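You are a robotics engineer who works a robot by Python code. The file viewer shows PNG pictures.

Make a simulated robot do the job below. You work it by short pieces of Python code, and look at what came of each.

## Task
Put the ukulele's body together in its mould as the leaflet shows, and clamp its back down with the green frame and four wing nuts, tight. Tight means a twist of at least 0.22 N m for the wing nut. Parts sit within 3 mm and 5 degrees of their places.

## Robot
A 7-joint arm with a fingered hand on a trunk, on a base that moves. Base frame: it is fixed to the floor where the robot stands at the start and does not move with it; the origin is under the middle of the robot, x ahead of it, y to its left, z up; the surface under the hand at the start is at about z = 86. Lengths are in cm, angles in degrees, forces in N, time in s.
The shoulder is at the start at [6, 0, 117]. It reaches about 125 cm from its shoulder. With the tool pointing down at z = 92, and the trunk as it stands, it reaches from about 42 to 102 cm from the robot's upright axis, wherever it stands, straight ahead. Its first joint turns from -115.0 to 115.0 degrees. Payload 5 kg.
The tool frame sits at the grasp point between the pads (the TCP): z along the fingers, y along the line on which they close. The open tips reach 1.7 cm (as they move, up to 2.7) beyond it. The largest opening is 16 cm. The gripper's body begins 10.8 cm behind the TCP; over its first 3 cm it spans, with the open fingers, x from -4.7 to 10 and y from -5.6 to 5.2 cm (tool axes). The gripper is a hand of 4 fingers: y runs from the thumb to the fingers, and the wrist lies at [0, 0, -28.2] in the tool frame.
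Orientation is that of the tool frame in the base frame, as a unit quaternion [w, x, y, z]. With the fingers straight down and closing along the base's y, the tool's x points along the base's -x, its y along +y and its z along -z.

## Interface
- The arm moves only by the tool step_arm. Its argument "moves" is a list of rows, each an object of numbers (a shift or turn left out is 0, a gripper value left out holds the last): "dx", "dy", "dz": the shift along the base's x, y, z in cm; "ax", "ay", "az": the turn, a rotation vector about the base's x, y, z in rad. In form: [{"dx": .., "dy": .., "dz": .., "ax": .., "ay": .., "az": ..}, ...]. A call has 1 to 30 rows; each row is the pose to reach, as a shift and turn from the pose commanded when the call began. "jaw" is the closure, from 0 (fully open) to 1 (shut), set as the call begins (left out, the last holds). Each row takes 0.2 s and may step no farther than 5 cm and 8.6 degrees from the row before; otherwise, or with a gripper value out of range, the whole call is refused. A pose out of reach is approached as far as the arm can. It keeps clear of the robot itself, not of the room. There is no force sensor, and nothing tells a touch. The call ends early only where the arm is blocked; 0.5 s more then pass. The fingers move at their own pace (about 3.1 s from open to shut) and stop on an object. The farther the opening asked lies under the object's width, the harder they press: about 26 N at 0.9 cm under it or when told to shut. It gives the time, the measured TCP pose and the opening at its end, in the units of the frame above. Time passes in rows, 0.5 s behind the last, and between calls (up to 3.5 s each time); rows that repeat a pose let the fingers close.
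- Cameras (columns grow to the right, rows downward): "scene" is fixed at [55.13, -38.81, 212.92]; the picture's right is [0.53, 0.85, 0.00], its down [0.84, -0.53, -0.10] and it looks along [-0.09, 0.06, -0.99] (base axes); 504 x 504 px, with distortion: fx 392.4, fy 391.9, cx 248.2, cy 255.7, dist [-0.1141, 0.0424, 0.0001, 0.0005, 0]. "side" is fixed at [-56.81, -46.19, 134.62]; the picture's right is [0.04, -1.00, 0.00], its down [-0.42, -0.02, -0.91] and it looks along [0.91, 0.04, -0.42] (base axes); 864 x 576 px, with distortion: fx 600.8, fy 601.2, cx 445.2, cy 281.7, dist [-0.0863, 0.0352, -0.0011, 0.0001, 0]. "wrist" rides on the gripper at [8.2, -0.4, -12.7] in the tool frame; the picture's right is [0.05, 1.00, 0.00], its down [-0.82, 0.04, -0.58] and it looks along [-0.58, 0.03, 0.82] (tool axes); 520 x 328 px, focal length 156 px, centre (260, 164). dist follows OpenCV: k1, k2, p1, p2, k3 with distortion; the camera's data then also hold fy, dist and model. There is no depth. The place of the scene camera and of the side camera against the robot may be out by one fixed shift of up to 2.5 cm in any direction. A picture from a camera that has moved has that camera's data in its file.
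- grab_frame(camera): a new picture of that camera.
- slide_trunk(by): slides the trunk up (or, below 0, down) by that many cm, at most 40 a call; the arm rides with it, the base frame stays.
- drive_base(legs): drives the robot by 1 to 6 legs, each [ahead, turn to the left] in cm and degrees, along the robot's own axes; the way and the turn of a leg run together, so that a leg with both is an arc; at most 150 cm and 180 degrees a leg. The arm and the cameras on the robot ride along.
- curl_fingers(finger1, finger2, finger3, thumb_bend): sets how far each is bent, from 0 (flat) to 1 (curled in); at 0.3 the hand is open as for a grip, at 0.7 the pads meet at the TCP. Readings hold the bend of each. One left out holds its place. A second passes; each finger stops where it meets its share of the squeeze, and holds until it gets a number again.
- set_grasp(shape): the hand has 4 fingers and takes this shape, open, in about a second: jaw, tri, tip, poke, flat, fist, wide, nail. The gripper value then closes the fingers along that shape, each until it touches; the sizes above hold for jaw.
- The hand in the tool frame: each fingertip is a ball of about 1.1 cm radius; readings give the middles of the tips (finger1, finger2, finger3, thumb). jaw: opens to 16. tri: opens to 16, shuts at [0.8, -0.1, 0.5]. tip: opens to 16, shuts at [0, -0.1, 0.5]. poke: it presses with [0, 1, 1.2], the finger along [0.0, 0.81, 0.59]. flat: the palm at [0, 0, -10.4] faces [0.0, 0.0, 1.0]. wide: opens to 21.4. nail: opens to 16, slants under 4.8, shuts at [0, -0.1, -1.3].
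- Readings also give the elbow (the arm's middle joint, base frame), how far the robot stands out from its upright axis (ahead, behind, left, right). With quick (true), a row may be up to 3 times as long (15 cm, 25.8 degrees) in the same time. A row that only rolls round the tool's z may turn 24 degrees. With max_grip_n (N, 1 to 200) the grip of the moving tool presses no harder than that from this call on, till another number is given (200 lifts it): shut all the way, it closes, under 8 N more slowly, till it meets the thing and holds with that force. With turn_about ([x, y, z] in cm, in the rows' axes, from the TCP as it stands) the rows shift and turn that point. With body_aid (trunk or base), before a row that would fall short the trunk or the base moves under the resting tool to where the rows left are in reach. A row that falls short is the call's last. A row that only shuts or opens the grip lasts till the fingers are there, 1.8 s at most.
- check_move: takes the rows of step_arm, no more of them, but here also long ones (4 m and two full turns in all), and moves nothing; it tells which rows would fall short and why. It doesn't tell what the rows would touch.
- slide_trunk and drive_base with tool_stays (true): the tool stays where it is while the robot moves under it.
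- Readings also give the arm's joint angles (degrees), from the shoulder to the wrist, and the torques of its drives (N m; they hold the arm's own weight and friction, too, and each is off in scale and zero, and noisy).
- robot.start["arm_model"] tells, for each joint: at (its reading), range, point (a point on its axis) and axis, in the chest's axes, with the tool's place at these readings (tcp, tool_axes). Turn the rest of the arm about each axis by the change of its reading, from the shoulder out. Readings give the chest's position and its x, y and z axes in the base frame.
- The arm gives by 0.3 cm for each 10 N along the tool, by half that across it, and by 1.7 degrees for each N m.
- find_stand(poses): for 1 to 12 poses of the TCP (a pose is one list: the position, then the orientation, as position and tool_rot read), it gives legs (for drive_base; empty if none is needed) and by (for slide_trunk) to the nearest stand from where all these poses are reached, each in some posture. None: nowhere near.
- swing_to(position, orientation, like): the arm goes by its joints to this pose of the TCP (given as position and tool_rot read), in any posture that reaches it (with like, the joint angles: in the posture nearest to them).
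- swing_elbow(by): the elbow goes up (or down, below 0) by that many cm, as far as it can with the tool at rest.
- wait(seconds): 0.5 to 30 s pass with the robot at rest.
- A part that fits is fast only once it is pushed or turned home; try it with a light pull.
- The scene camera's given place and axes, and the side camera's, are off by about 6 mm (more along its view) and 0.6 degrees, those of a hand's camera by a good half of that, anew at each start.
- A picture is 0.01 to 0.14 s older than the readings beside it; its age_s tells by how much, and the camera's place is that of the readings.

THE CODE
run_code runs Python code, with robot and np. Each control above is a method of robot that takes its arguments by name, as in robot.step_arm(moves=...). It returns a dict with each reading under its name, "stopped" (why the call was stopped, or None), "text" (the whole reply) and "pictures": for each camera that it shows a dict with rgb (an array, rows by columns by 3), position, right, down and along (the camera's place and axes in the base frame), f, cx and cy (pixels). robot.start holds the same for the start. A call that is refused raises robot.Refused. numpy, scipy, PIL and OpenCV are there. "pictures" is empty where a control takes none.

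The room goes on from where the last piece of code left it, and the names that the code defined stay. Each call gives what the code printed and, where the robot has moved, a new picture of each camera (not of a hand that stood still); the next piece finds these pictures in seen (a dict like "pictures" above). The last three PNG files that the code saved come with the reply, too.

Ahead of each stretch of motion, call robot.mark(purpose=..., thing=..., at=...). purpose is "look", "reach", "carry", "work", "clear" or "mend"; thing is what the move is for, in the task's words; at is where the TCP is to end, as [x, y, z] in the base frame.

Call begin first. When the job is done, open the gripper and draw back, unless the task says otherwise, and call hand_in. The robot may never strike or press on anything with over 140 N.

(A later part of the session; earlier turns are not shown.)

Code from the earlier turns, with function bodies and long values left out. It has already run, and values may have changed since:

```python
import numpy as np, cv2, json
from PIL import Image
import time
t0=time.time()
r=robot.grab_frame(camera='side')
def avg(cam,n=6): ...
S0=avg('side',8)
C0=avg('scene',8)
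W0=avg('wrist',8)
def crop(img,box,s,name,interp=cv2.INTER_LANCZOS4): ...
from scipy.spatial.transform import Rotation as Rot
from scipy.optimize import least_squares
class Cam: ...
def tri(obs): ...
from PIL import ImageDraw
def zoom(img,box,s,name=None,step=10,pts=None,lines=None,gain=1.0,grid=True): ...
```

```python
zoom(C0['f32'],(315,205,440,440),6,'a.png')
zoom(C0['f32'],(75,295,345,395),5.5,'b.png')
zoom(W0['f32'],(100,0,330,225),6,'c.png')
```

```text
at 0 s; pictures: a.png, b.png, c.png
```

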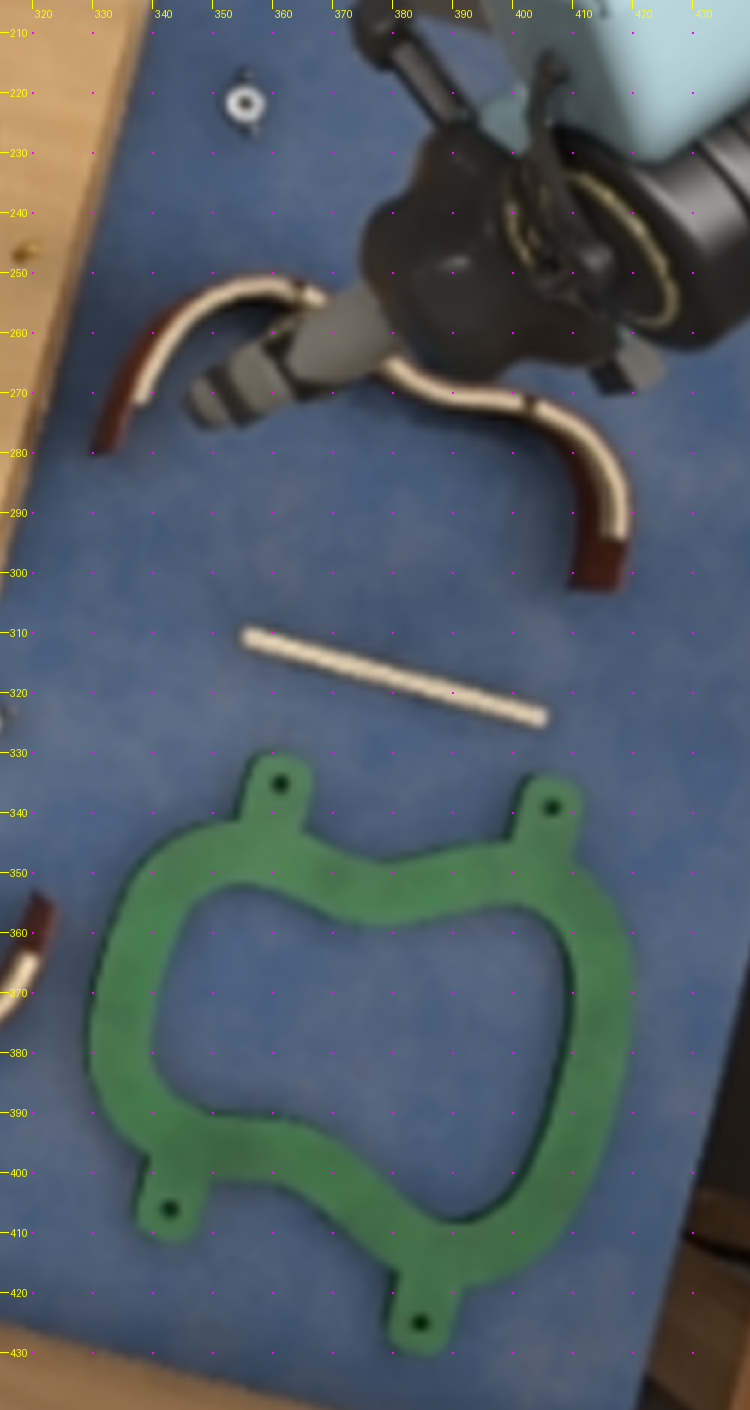

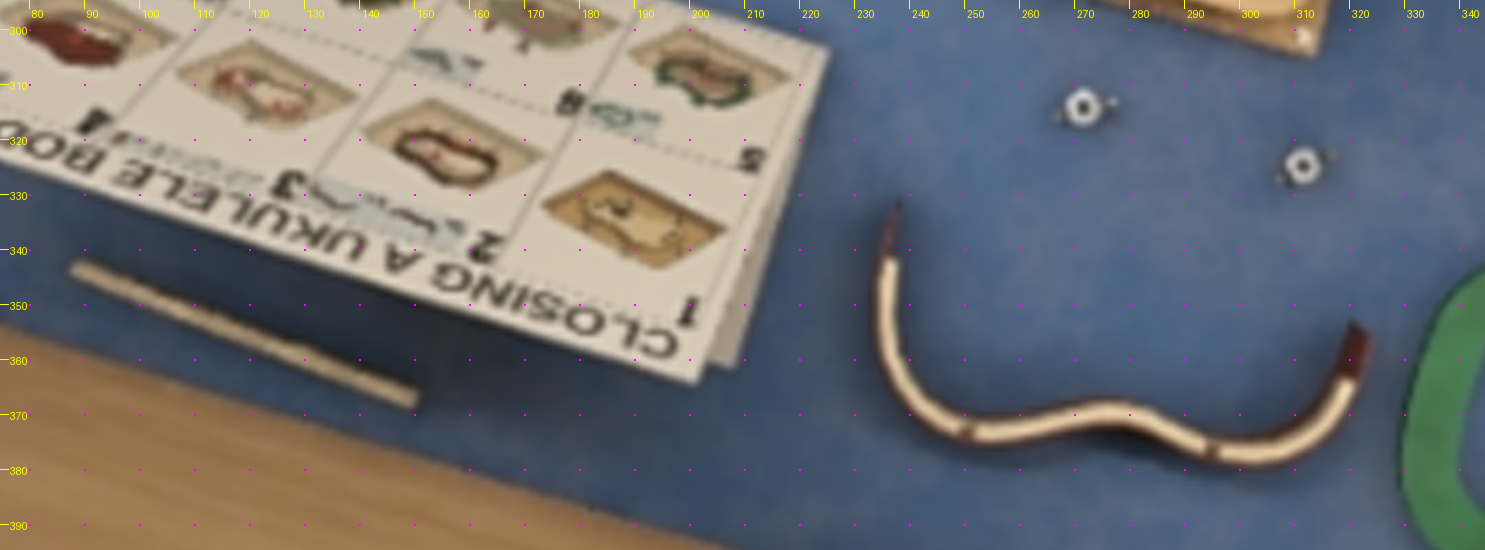

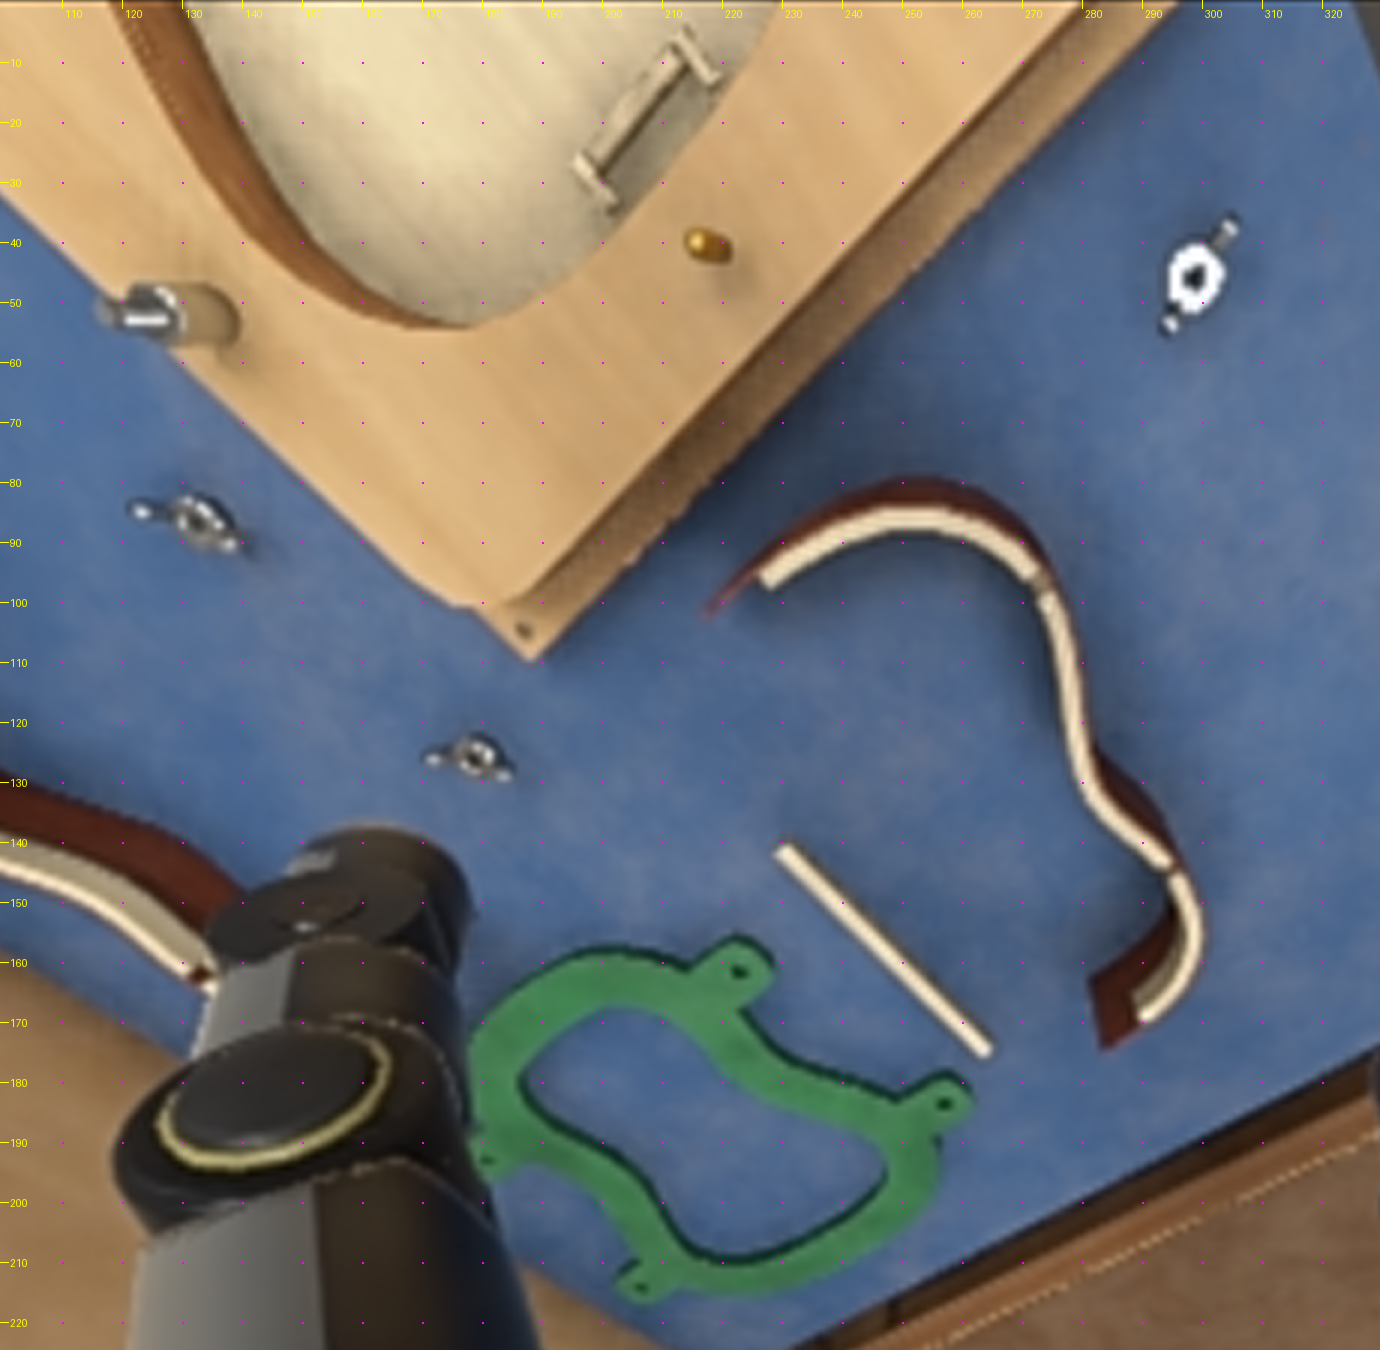

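```python
def uz(box,s,X,Y): return ((X+0.5)/s+box[0]-0.5,(Y+0.5)/s+box[1]-0.5)
OBS={}  # name -> {view:uv}
def add(view,box,s,**kw):
    for k,(X,Y) in kw.items(): OBS.setdefault(k,{})[view]=uz(box,s,X,Y)
add('S',(225,205),8,sNT=(254,347),sNN=(664,518),pTb=(657,288),pTt=(650,158),scNN=(754,1225),cNN=(740,1275))
add('S',(360,205),8,sFT=(234,88),sFTb=(242,262),sFN=(507,264),pNb=(311,730),pNt=(308,566),scFN=(1007,733),cFN=(1064,739))
add('C',(185,160),8,sNN=(560,241),sNT=(943,276),sFN=(394,815),sFT=(750,984),scFN=(90,872),scFT=(1017,1133),scNN=(320,95),cNN=(304,66),cFN=(60,890),cFT=(1036,1163),pNb=(268,478),pNt=(260,464),pTb=(1067,701),pTt=(1085,691))
add('S',(350,310),4,bT=(95,408),bN=(780,96),n1=(730,718),nb1=(1176,347),nb2=(1328,330),nb3=(1375,382),nb4=(1222,405),nb1b=(1148,515),tb1=(1064,172),tb2=(1160,148),tb3=(1191,168),tb4=(1092,195),tb1b=(1043,330))
add('C',(55,140),8,bT=(1006,150),bN=(774,893),n1=(470,164),nb4=(209,461),nb1=(255,509),nb2=(163,598),nb3=(113,548),nb1b=(312,545),tb4=(373,680),tb1=(405,697),tb2=(346,793),tb3=(312,774),tb1b=(455,730))
add('C',(315,205),6,fNN=(280,784),fNT=(552,807),fFN=(170,1209),fFT=(420,1323),n2=(245,103),br1=(243,635),br2=(547,718),rAn1=(299,288),rAn2=(529,404))
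add('S',(240,170),5.5,fNN=(613,245),fNT=(409,182),fFT=(885,83),br2=(340,209),br1=(518,300),rBn2=(1147,153),rBn1=(1397,213))
add('W0',(100,0),6,fNN=(739,972),fNT=(945,1104),fFT=(641,1287),fFN=(488,1160),pTt=(697,241),pTb=(722,250),sFT=(108,311),sFTb=(210,320),scFT=(524,631),cFT=(530,661),n2=(1195,277),n3=(198,522),n4=(476,757),br1=(782,849),br2=(987,1053),rAn1=(1039,583),rAn2=(1174,870))
add('C',(75,295),5.5,n3=(1083,106),n4=(1303,165),rBn1=(967,432),rBn2=(1213,452))
RAW={'S':S0,'C':C0,'W0':W0}
def quat2R(q): return Rot.from_quat([q[1],q[2],q[3],q[0]]).as_matrix()
def R2quat(R):
    q=Rot.from_matrix(R).as_quat(); return [float(q[3]),float(q[0]),float(q[1]),float(q[2])]
cams0={k:Cam(v) for k,v in RAW.items()}
def mkcam(view,x):
    c=cams0[view].copy()
    if view=='S': c.p=c.p+x[0:3]+x[3:6]; c.R=Rot.from_rotvec(x[6:9]).as_matrix()@c.R
    elif view=='C': c.p=c.p+x[0:3]+x[9:12]; c.R=Rot.from_rotvec(x[12:15]).as_matrix()@c.R
    else:
        c.p=c.p+c.R.T@x[15:18]; c.R=Rot.from_rotvec(x[18:21]).as_matrix()@c.R
    return c
sig=np.array([1.5]*3+[0.6]*3+[0.01]*3+[0.6]*3+[0.01]*3+[0.3]*3+[0.006]*3)
def BA():
    names=[k for k in OBS if len(OBS[k])>=2]
    X0=np.array([tri([(cams0[v],uv) for v,uv in OBS[k].items()])[0] for k in names])
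    def res(z):
        x=z[:21]; P=z[21:].reshape(-1,3); cs={v:mkcam(v,x) for v in cams0}
        r=[x/sig]
        for i,k in enumerate(names):
            for v,uv in OBS[k].items(): r.append((cs[v].proj(P[i])-uv)/0.35)
        return np.concatenate(r)
    s=least_squares(res,np.r_[np.zeros(21),X0.ravel()],loss='soft_l1',x_scale='jac')
    x=s.x[:21]; P=dict(zip(names,s.x[21:].reshape(-1,3)))
    return x,P,{v:mkcam(v,x) for v in cams0}
x,P,cs=BA()
print(x)
for k in P: print(k,P[k],{v:np.round(cs[v].proj(P[k])-uv,1).tolist() for v,uv in OBS[k].items()})
```

```text
[-0.246  0.896 -0.485 -0.286 -0.031  0.271 -0.002  0.004  0.001  0.236  0.16  -0.379  0.007  0.005 -0.008 -0.031  0.017 -0.01   0.004 -0.004 -0.001]
sNT [38.104 -8.089 96.396] {'S': [0.3, 0.0], 'C': [0.5, -0.7]}
sNN [ 29.224 -19.495  96.385] {'S': [0.3, 0.0], 'C': [0.7, -0.7]}
pTb [ 54.224 -12.385  91.719] {'S': [-0.1, 0.0], 'C': [0.1, 0.1], 'W0': [-0.1, -0.0]}
pTt [ 54.209 -12.408  95.175] {'S': [-0.8, 0.0], 'C': [-0.3, 0.0], 'W0': [-0.2, 0.1]}
scNN [ 16.871 -23.394  87.681] {'S': [-0.0, -0.0], 'C': [-0.0, 0.0]}
cNN [ 15.446 -23.433  87.508] {'S': [-0.2, -0.0], 'C': [-0.4, 0.4]}
sFT [ 56.711 -28.943  96.335] {'S': [0.1, 0.1], 'C': [0.4, -0.0], 'W0': [-0.1, -0.0]}
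sFTb [ 56.9   -29.03   91.704] {'S': [0.5, -0.3], 'W0': [0.4, -0.2]}
sFN [ 44.323 -36.745  96.391] {'S': [-0.0, 0.0], 'C': [-0.1, 0.0]}
pNb [ 30.07  -33.78   91.578] {'S': [-0.0, -0.0], 'C': [-0.1, 0.0]}
pNt [ 30.193 -33.837  95.174] {'S': [0.0, 0.0], 'C': [0.0, -0.0]}
scFN [ 38.881 -48.152  87.499] {'S': [-0.1, 0.0], 'C': [-0.2, 0.1]}
cFN [ 38.835 -49.451  87.401] {'S': [0.1, -0.0], 'C': [0.1, -0.1]}
scFT [ 67.393 -22.723  87.872] {'C': [-0.0, -0.0], 'W0': [0.0, 0.0]}
cFT [ 68.721 -22.763  87.797] {'C': [-0.2, -0.2], 'W0': [0.1, 0.2]}
bT [  4.907 -33.278  87.294] {'S': [-0.0, -0.0], 'C': [-0.1, 0.1]}
bN [ 26.286 -57.364  87.211] {'S': [-0.0, 0.0], 'C': [-0.1, 0.0]}
n1 [ -7.427 -52.572  86.682] {'S': [-0.0, 0.0], 'C': [-0.0, 0.0]}
nb1 [  2.756 -66.489  92.065] {'S': [-0.1, 0.0], 'C': [-0.2, 0.1]}
nb2 [  3.811 -71.431  92.025] {'S': [-0.0, 0.0], 'C': [-0.1, 0.0]}
nb3 [  1.01  -71.964  92.147] {'S': [0.1, -0.0], 'C': [0.5, -0.1]}
nb4 [ -0.04  -67.141  92.018] {'S': [-0.1, 0.0], 'C': [-0.3, 0.1]}
nb1b [  2.728 -66.552  85.719] {'S': [0.1, -0.0], 'C': [0.2, -0.1]}
tb1 [ 12.712 -65.177  92.117] {'S': [-0.1, 0.0], 'C': [-0.5, 0.1]}
tb2 [ 14.715 -68.973  91.936] {'S': [0.1, -0.0], 'C': [0.1, -0.0]}
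tb3 [ 13.338 -69.695  91.981] {'S': [0.1, -0.0], 'C': [0.3, -0.1]}
tb4 [ 11.416 -65.859  92.027] {'S': [-0.1, 0.0], 'C': [-0.2, 0.1]}
tb1b [ 12.847 -65.307  85.597] {'S': [0.1, -0.0], 'C': [0.3, -0.1]}
fNN [ 85.13  -15.279  87.137] {'C': [-0.1, 0.1], 'S': [-0.1, 0.0], 'W0': [-0.1, -0.0]}
fNT [94.208 -3.623 87.219] {'C': [-0.0, -0.0], 'S': [0.0, 0.0], 'W0': [0.1, 0.1]}
fFN [100.561 -32.328  87.044] {'C': [-0.0, -0.0], 'W0': [0.0, 0.0]}
fFT [113.024 -24.555  87.059] {'C': [-0.2, 0.1], 'S': [-0.3, 0.1], 'W0': [-0.1, 0.1]}
n2 [53.88   3.61  86.892] {'C': [0.1, 0.2], 'W0': [0.0, -0.1]}
br1 [ 77.528 -12.543  87.105] {'C': [0.1, 0.1], 'S': [-0.1, -0.0], 'W0': [-0.1, -0.1]}
br2 [90.162 -1.278 87.137] {'C': [-0.3, 0.1], 'S': [-0.0, -0.0], 'W0': [0.3, 0.0]}
rAn1 [63.258 -1.509 93.012] {'C': [-0.3, -0.1], 'W0': [0.1, 0.2]}
rAn2 [74.906  5.64  92.436] {'C': [0.3, -0.1], 'W0': [-0.2, -0.1]}
rBn2 [ 83.331 -39.806  92.271] {'S': [0.2, -0.0], 'C': [0.2, -0.1]}
rBn1 [ 75.134 -50.557  92.268] {'S': [0.1, -0.0], 'C': [0.2, -0.1]}
n3 [ 64.009 -35.521  86.802] {'W0': [-0.0, -0.1], 'C': [0.1, 0.1]}
n4 [ 73.664 -26.7    86.751] {'W0': [0.0, 0.0], 'C': [-0.1, -0.0]}
at 0 s; pictures: none, as the robot has not moved
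```

```python
AM=robot.start['arm_model']
q0=np.array(AM['at']); JR=np.array(AM['range']); JP=np.array(AM['point']); JA=np.array(AM['axis']); JA/=np.linalg.norm(JA,axis=1)[:,None]
T0p=np.array(AM['tcp']); T0R=np.array(AM['tool_axes']).T
def FK(q,full=False):
    R=np.eye(3); t=np.zeros(3); pts=[]
    for i in range(7):
        pts.append(R@JP[i]+t)
        Ri=Rot.from_rotvec(JA[i]*np.radians(q[i]-q0[i])).as_matrix()
        t=R@(JP[i]-Ri@JP[i])+t; R=R@Ri
    if full: return R@T0p+t,R@T0R,pts
    return R@T0p+t,R@T0R
def Rdown(yaw):
    # tool z down; yaw = azimuth (deg) of tool +y minus 90 (yaw 0: as at the start)
    return Rot.from_euler('z',yaw,degrees=True).as_matrix()@np.diag([-1.,1,-1])
def rowto(p0,R0,p,R):
    d=np.array(p)-np.array(p0); a=Rot.from_matrix(R@R0.T).as_rotvec()
    return dict(dx=float(d[0]),dy=float(d[1]),dz=float(d[2]),ax=float(a[0]),ay=float(a[1]),az=float(a[2]))
p0=np.array(robot.start['position']); R0=quat2R(robot.start['tool_rot'])
for name,p,yaw in [('stud NN',[29.2,-19.5,97],-48),('stud NT',[38.1,-8.1,97],-48),('mould',[42,-23,95],-48),('frame',[98,-19,87],41.6),('nut1',[-7.4,-52.6,87],-100)]:
    r=robot.check_move(moves=[rowto(p0,R0,p,Rdown(yaw))])
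    print(name,r['text'])
print(r.keys())
# table corners etc.
for nm,uv in dict(tabNN=(100.5,132),tabNT=(470,233),tabFT=(418,450),tabFN=(33,340),leafA=(225.3,303.4),leafB=(103,265.3),lbr1=(87.5,343.3),lbr2=(150.5,367.5)).items():
    print(nm,cs['C'].onz(uv,86 if 'lbr' not in nm else 87.1))
for nm,a,b in [('leafTopL',(201.5,364.3),(535.3,130.5)),('leafTopR',(48.3,314.5),(738,174.6))]:
    print(nm,tri([(cs['C'],a),(cs['S'],b)]))
```

```text
stud NN would fall short: row 1 (row 1: joint 4 at its end (1 is at the shoulder); short by 7.6 cm and 8.0 degrees; the last pose is in reach with the trunk moved by -15.0 cm; with body_aid the robot looks for a place from which the rows are in reach)
fingertips at the last pose, as now bent (base frame): [[33.9, -11.3, 96.2], [35.9, -13.5, 96.2], [37.9, -15.7, 96.2], [22.3, -25.7, 96.5]]
stud NT would fall short: row 1 (row 1: joint 4 at its end (1 is at the shoulder); short by 2.2 cm and 3.0 degrees; the last pose is in reach with the trunk moved by -10.0 cm; with body_aid the robot looks for a place from which the rows are in reach)
fingertips at the last pose, as now bent (base frame): [[42.8, 0.1, 96.2], [44.8, -2.1, 96.2], [46.8, -4.3, 96.2], [31.2, -14.3, 96.5]]
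mould every row is in reach
fingertips at the last pose, as now bent (base frame): [[46.7, -14.8, 94.2], [48.7, -17.0, 94.2], [50.7, -19.2, 94.2], [35.1, -29.2, 94.5]]
frame every row is in reach
fingertips at the last pose, as now bent (base frame): [[89.8, -14.3, 86.2], [92.0, -12.3, 86.2], [94.2, -10.3, 86.2], [104.1, -25.9, 86.5]]
nut1 every row is in reach
fingertips at the last pose, as now bent (base frame): [[2.0, -51.2, 86.2], [1.4, -54.2, 86.2], [0.9, -57.1, 86.2], [-16.5, -51.0, 86.5]]
dict_keys(['stopped', 'text', 'every row is in reach', 'fingertips at the last pose, as now bent (base frame)', 'pictures'])
tabNN [-19.083 -51.439  86.   ]
tabNT [77.864 34.943 86.   ]
tabFT [126.376 -19.651  86.   ]
tabFN [  29.601 -106.451   86.   ]
leafA [ 53.265 -46.155  86.   ]
leafB [ 21.28  -73.535  86.   ]
lbr1 [ 40.391 -90.564  87.1  ]
lbr2 [ 57.707 -77.028  87.1  ]
leafTopL (array([ 63.357, -57.76 , 112.227]), [array([-0.281,  0.159]), array([-0.403,  0.067])])
leafTopR (array([ 31.383, -85.291, 112.091]), [array([-0.169,  0.039]), array([-0.288,  0.104])])
at 0 s; pictures: scene, wrist, side
```

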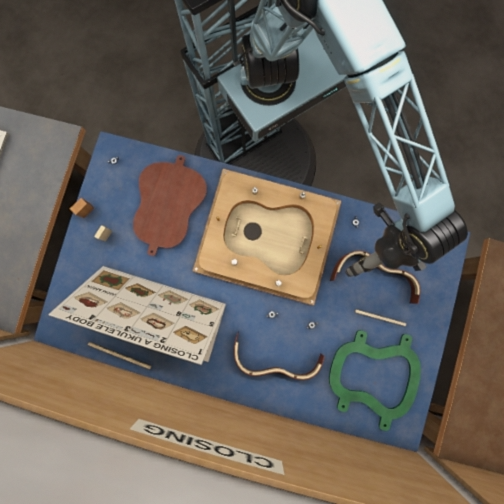

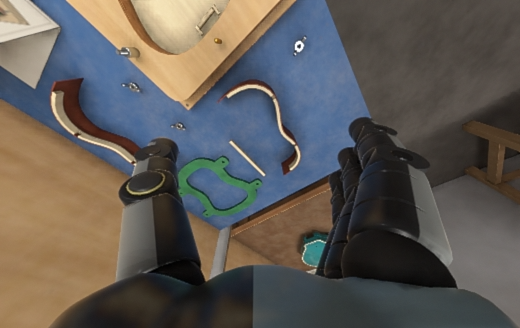

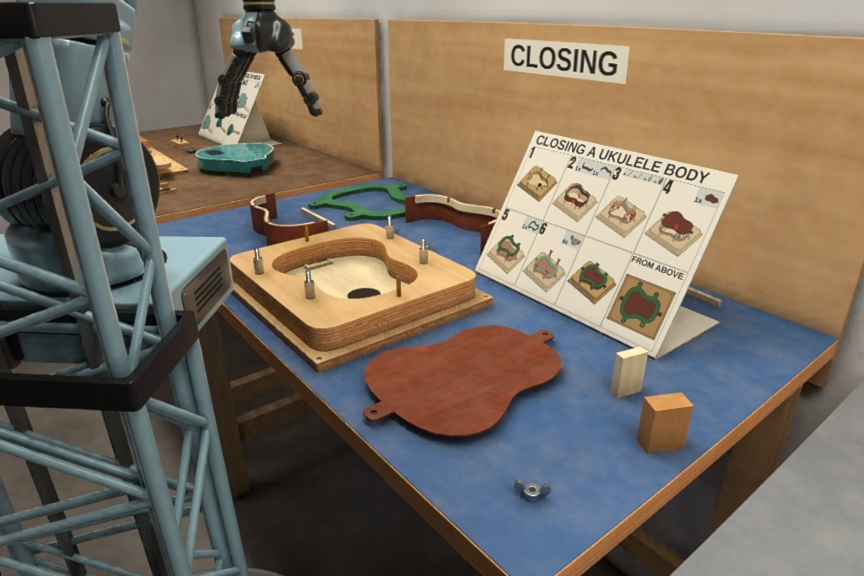

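```python
zoom(S0['f32'],(640,160,864,400),6,'a.png')
zoom(C0['f32'],(0,250,240,430),6,'b.png')
zoom(S0['f32'],(195,5,355,135),8,'c.png',gain=1.5)
```

```text
at 0 s; pictures: a.png, b.png, c.png
```

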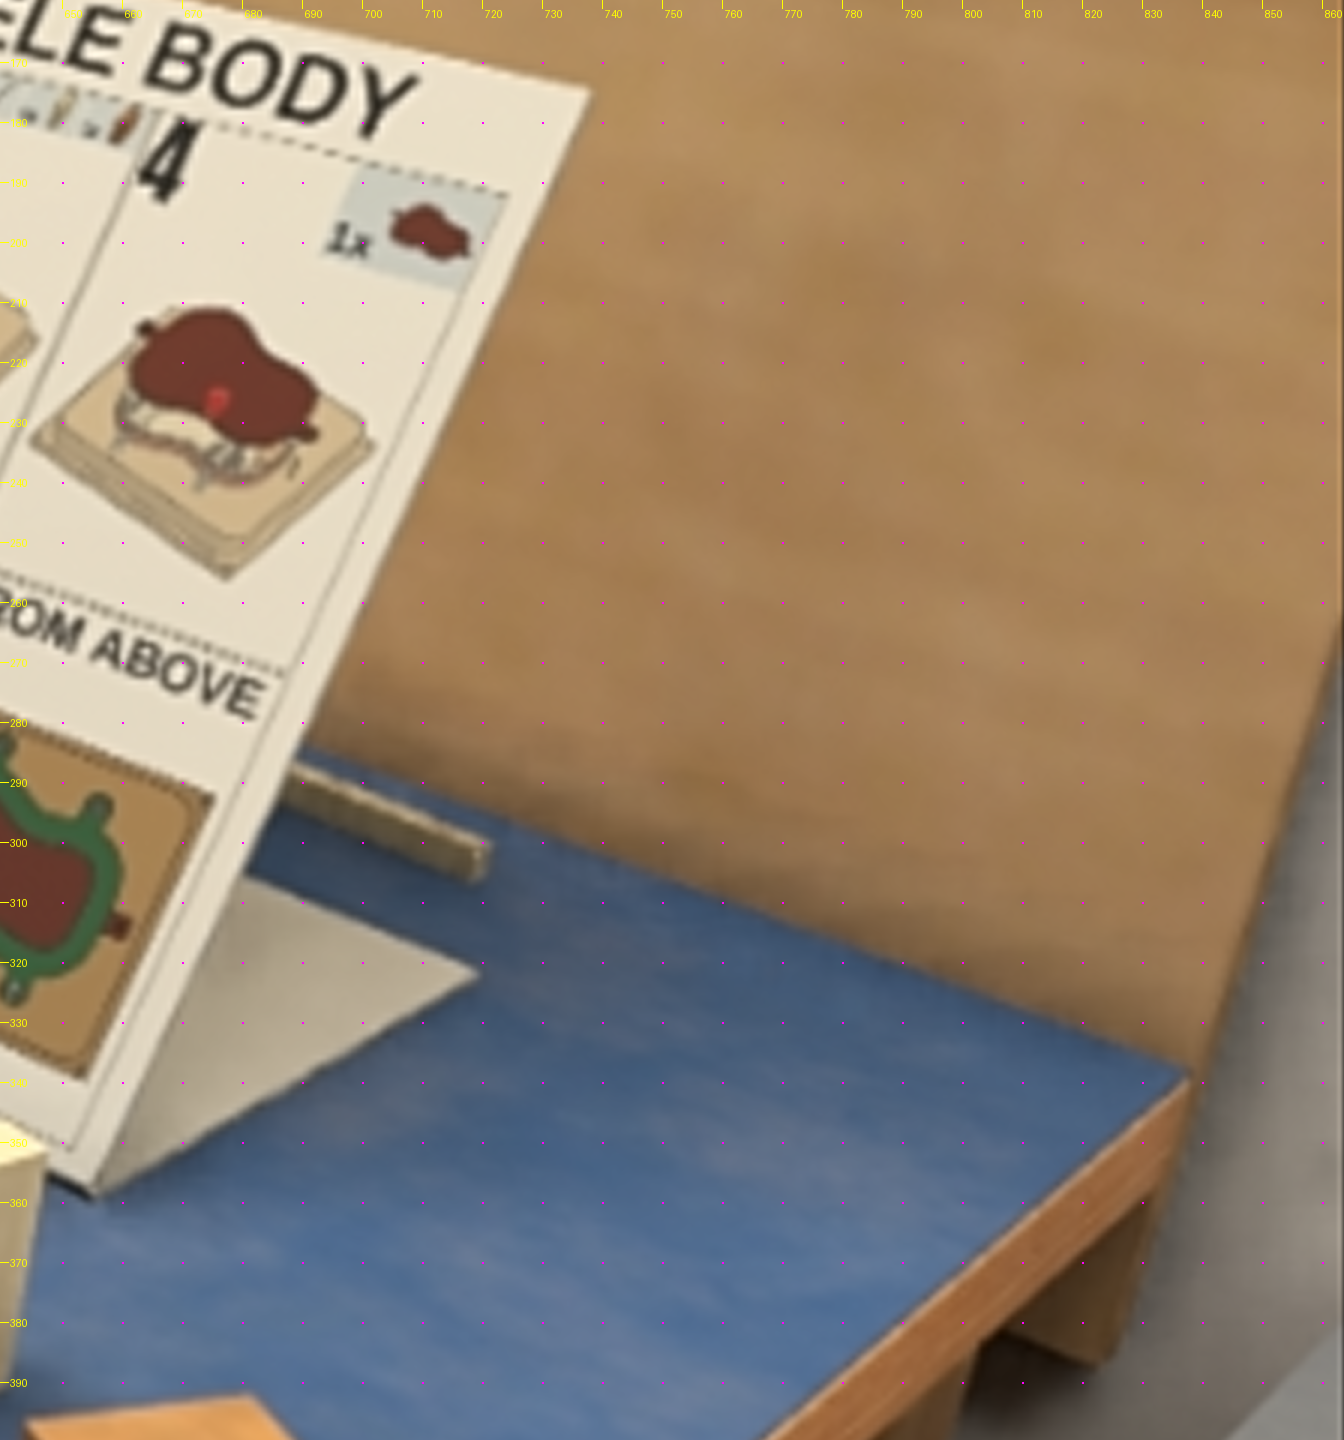

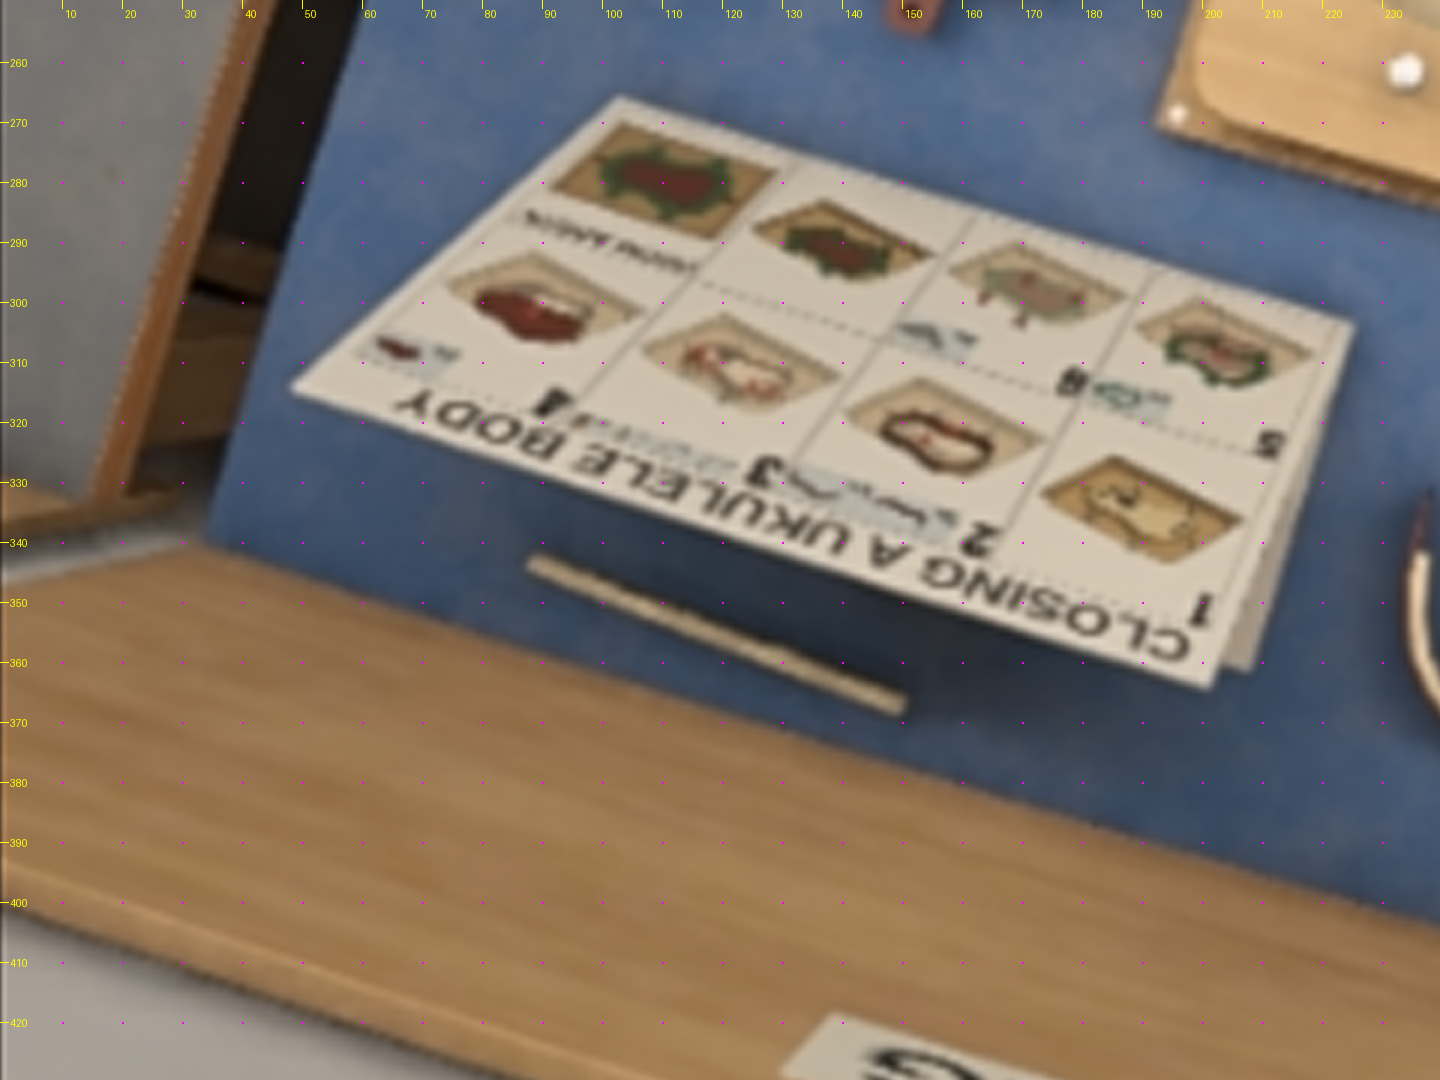

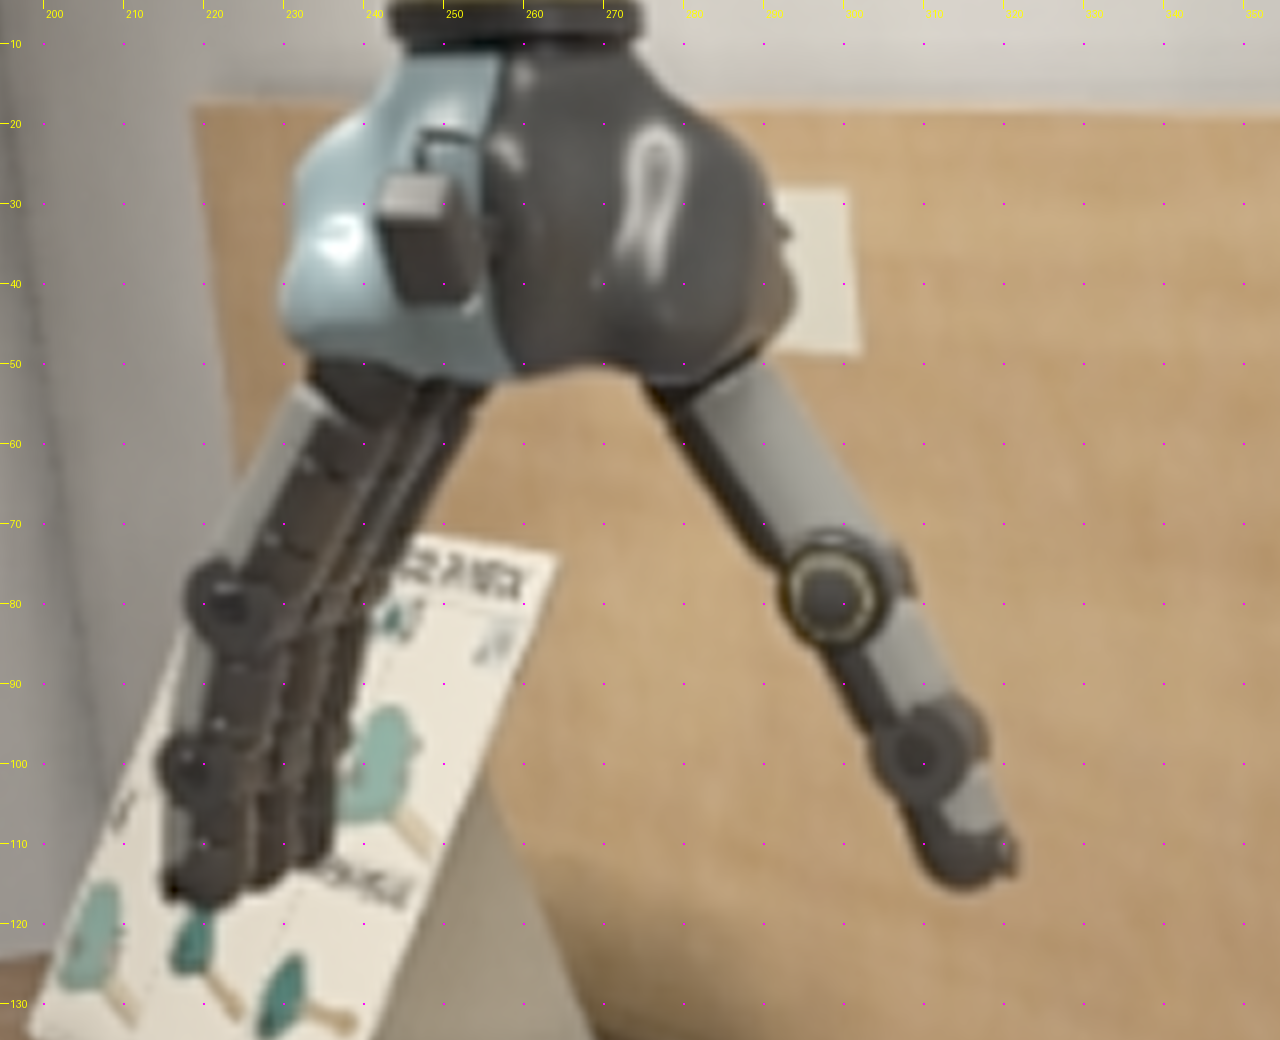

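```python
add('S',(640,160),6,lTR=(593,91),lBR=(93,1192),tFN=(1191,1074),lb1=(486,843))
add('C',(0,250),6,lTR=(289,387),lBR=(619,94),tFN=(203,541),lb1=(529,562),lTL=(1211,689),lBL=(1355,322))
add('S',(360,205),8,lBL=(919,522))
OBS['lTL']['S']=(535.3,130.5)
x,P,cs=BA()
Mo=(P['pNb']+P['pTb'])/2; Mo[2]=0
d=P['pTb']-P['pNb']; Mth=np.arctan2(d[1],d[0]); print(Mo,np.degrees(Mth))
def Rz(a): return np.array([[np.cos(a),-np.sin(a),0],[np.sin(a),np.cos(a),0],[0,0,1]])
def toM(p): return (np.asarray(p,float)-Mo)@Rz(Mth)
def frM(p): return np.asarray(p,float)@Rz(Mth).T+Mo
for k in P: print(k,toM(P[k]))
print('foot',toM(cs['S'].onz(uz((640,160),6,480,974),85.8)),toM(cs['C'].onz(uz((0,250),6,1252,671),85.8)))
print('lb2',toM(cs['C'].onz(uz((0,250),6,907,706),86.9)))
print('wallbottom',toM(cs['C'].onz([uz((0,250),6,1435,930),uz((0,250),6,700,700)],85.8)))
print('robot',toM([0,0,0]),toM([6,0,0]),'scene',toM(cs['C'].p),'side',toM(cs['S'].p))
def onY(c,uv,Y):
    o=toM(c.p); d=c.ray(uv)@Rz(Mth); return o+d*((Y-o[1])/d[1])
print('walltop',onY(cs['S'],(390,20),-54),onY(cs['S'],(860,37),-54),onY(cs['C'],(0,393),-54))
```

```text
[ 42.1   -23.087   0.   ] 41.48306774693998
sNT [ 6.925 13.913 96.364]
sNN [-7.318 11.261 96.367]
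pTb [16.169  0.    91.643]
pTt [16.143 -0.005 95.108]
scNN [-19.153  16.538  87.658]
cNN [-20.245  17.455  87.486]
sFT [  7.043 -14.074  96.251]
sFTb [  7.129 -14.264  91.61 ]
sFN [ -7.456 -11.682  96.337]
pNb [-16.169   0.     91.542]
pNt [-16.119  -0.123  95.147]
scFN [-19.103 -16.622  87.429]
cFN [-20.    -17.565  87.331]
scFT [ 19.188 -16.514  87.733]
cFT [ 20.159 -17.427  87.655]
bT [-34.684  17.068  87.283]
bN [-34.667 -15.16   87.164]
n1 [-56.744  10.792  86.684]
nb1 [-58.361  -6.375  92.071]
nb2 [-60.85  -10.774  92.029]
nb3 [-63.301  -9.317  92.154]
nb4 [-60.888  -5.01   92.029]
nb1b [-58.419  -6.411  85.706]
tb1 [-50.028 -12.     92.103]
tb2 [-51.049 -16.17   91.92 ]
tb3 [-52.558 -15.799  91.965]
tb4 [-51.455 -11.649  92.018]
tb1b [-50.007 -12.193  85.564]
fNN [ 37.467 -22.717  86.978]
fNT [ 52.047 -20.009  87.043]
fFN [ 37.734 -45.816  86.841]
fFT [ 52.3   -48.271  86.823]
n2 [26.538 12.245 86.756]
br1 [ 33.57  -15.605  86.966]
br2 [ 50.561 -15.556  86.973]
rAn1 [30.179  2.164 92.897]
rAn2 [43.695 -0.211 92.289]
rBn2 [ 19.819 -39.928  92.11 ]
rBn1 [  6.514 -42.538  92.121]
n3 [  8.141 -23.876  86.651]
n4 [ 21.256 -23.674  86.592]
lTR [-49.539 -39.363 112.098]
lBR [-49.325 -24.041  86.05 ]
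tFN [-65.166 -54.321  85.223]
lb1 [-46.265 -49.524  86.676]
lTL [ -7.158 -40.109 112.151]
lBL [ -7.022 -24.701  86.223]
foot [-49.645 -43.21   85.8  ] [ -7.137 -43.98   85.8  ]
lb2 [-24.176 -50.768  86.9  ]
wallbottom [[  5.954 -54.44   85.8  ]
 [-35.318 -54.037  85.8  ]]
robot [-16.247  45.183   0.   ] [-11.752  41.208   0.   ] scene [ -0.049 -19.391 212.295] side [-89.324  49.264 134.563]
walltop [ 63.206 -54.    131.658] [-56.868 -54.    131.637] [-44.592 -54.    132.684]
at 0 s; pictures: none, as the robot has not moved
```

```python
def ortho(img,cam,box,z,ppc=40,name=None,lines=None,pts=None,gain=1,T=None,step=2):
    # top view in frame T (default mould frame): X to the right, Y up
    T=T or frM
    x0,x1,y0,y1=box
    xs=x0+(np.arange(int((x1-x0)*ppc))+0.5)/ppc; ys=y1-(np.arange(int((y1-y0)*ppc))+0.5)/ppc
    X,Y=np.meshgrid(xs,ys); W=T(np.stack([X,Y,np.full_like(X,z)],-1))
    uv=cam.proj(W).astype(np.float32)
    behind=((W-cam.p)@cam.R[2])<0.5
    uv[behind]=-100
    o=cv2.remap(img.astype(np.float32),uv[...,0],uv[...,1],cv2.INTER_CUBIC)
    o=np.clip(o,0,255)
    if gain!=1: o=255*(o/255)**(1/gain)
    im=Image.fromarray(o.astype(np.uint8)); d=ImageDraw.Draw(im)
    F=lambda p:((p[0]-x0)*ppc-0.5,(y1-p[1])*ppc-0.5)
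    for x in np.arange(np.ceil(x0/step)*step,x1,step):
        d.text((F((x,0))[0]+2,2),'%g'%x,fill=(255,255,0))
        for y in np.arange(np.ceil(y0/step)*step,y1,step):
            a,b=F((x,y)); d.point([(a,b),(a+1,b),(a,b+1),(a+1,b+1)],fill=(255,0,255))
    for y in np.arange(np.ceil(y0/step)*step,y1,step): d.text((2,F((0,y))[1]-5),'%g'%y,fill=(255,255,0))
    cols=[(255,0,0),(0,255,0),(0,255,255),(255,0,255),(255,255,0),(255,128,0)]
    if lines is not None:
        for i,L in enumerate(lines):
            if isinstance(L,tuple): L,col=L
            else: col=cols[i%6]
            d.line([F(p) for p in L],fill=col)
    if pts is not None:
        for p in pts:
            a,b=F(p); d.line([(a-4,b),(a+4,b)],fill=(255,0,0)); d.line([(a,b-4),(a,b+4)],fill=(255,0,0))
    if name: im.save(name)
    return im
ortho(C0['f32'],cs['C'],(-21,21,-18,18),91.6,30,'a.png')
ortho(S0['f32'],cs['S'],(-21,21,-18,18),91.6,30,'b.png')
ortho(W0['f32'],cs['W0'],(18,54,-14,8),92.3,36,'c.png')
```

```text
at 0 s; pictures: a.png, b.png, c.png
```

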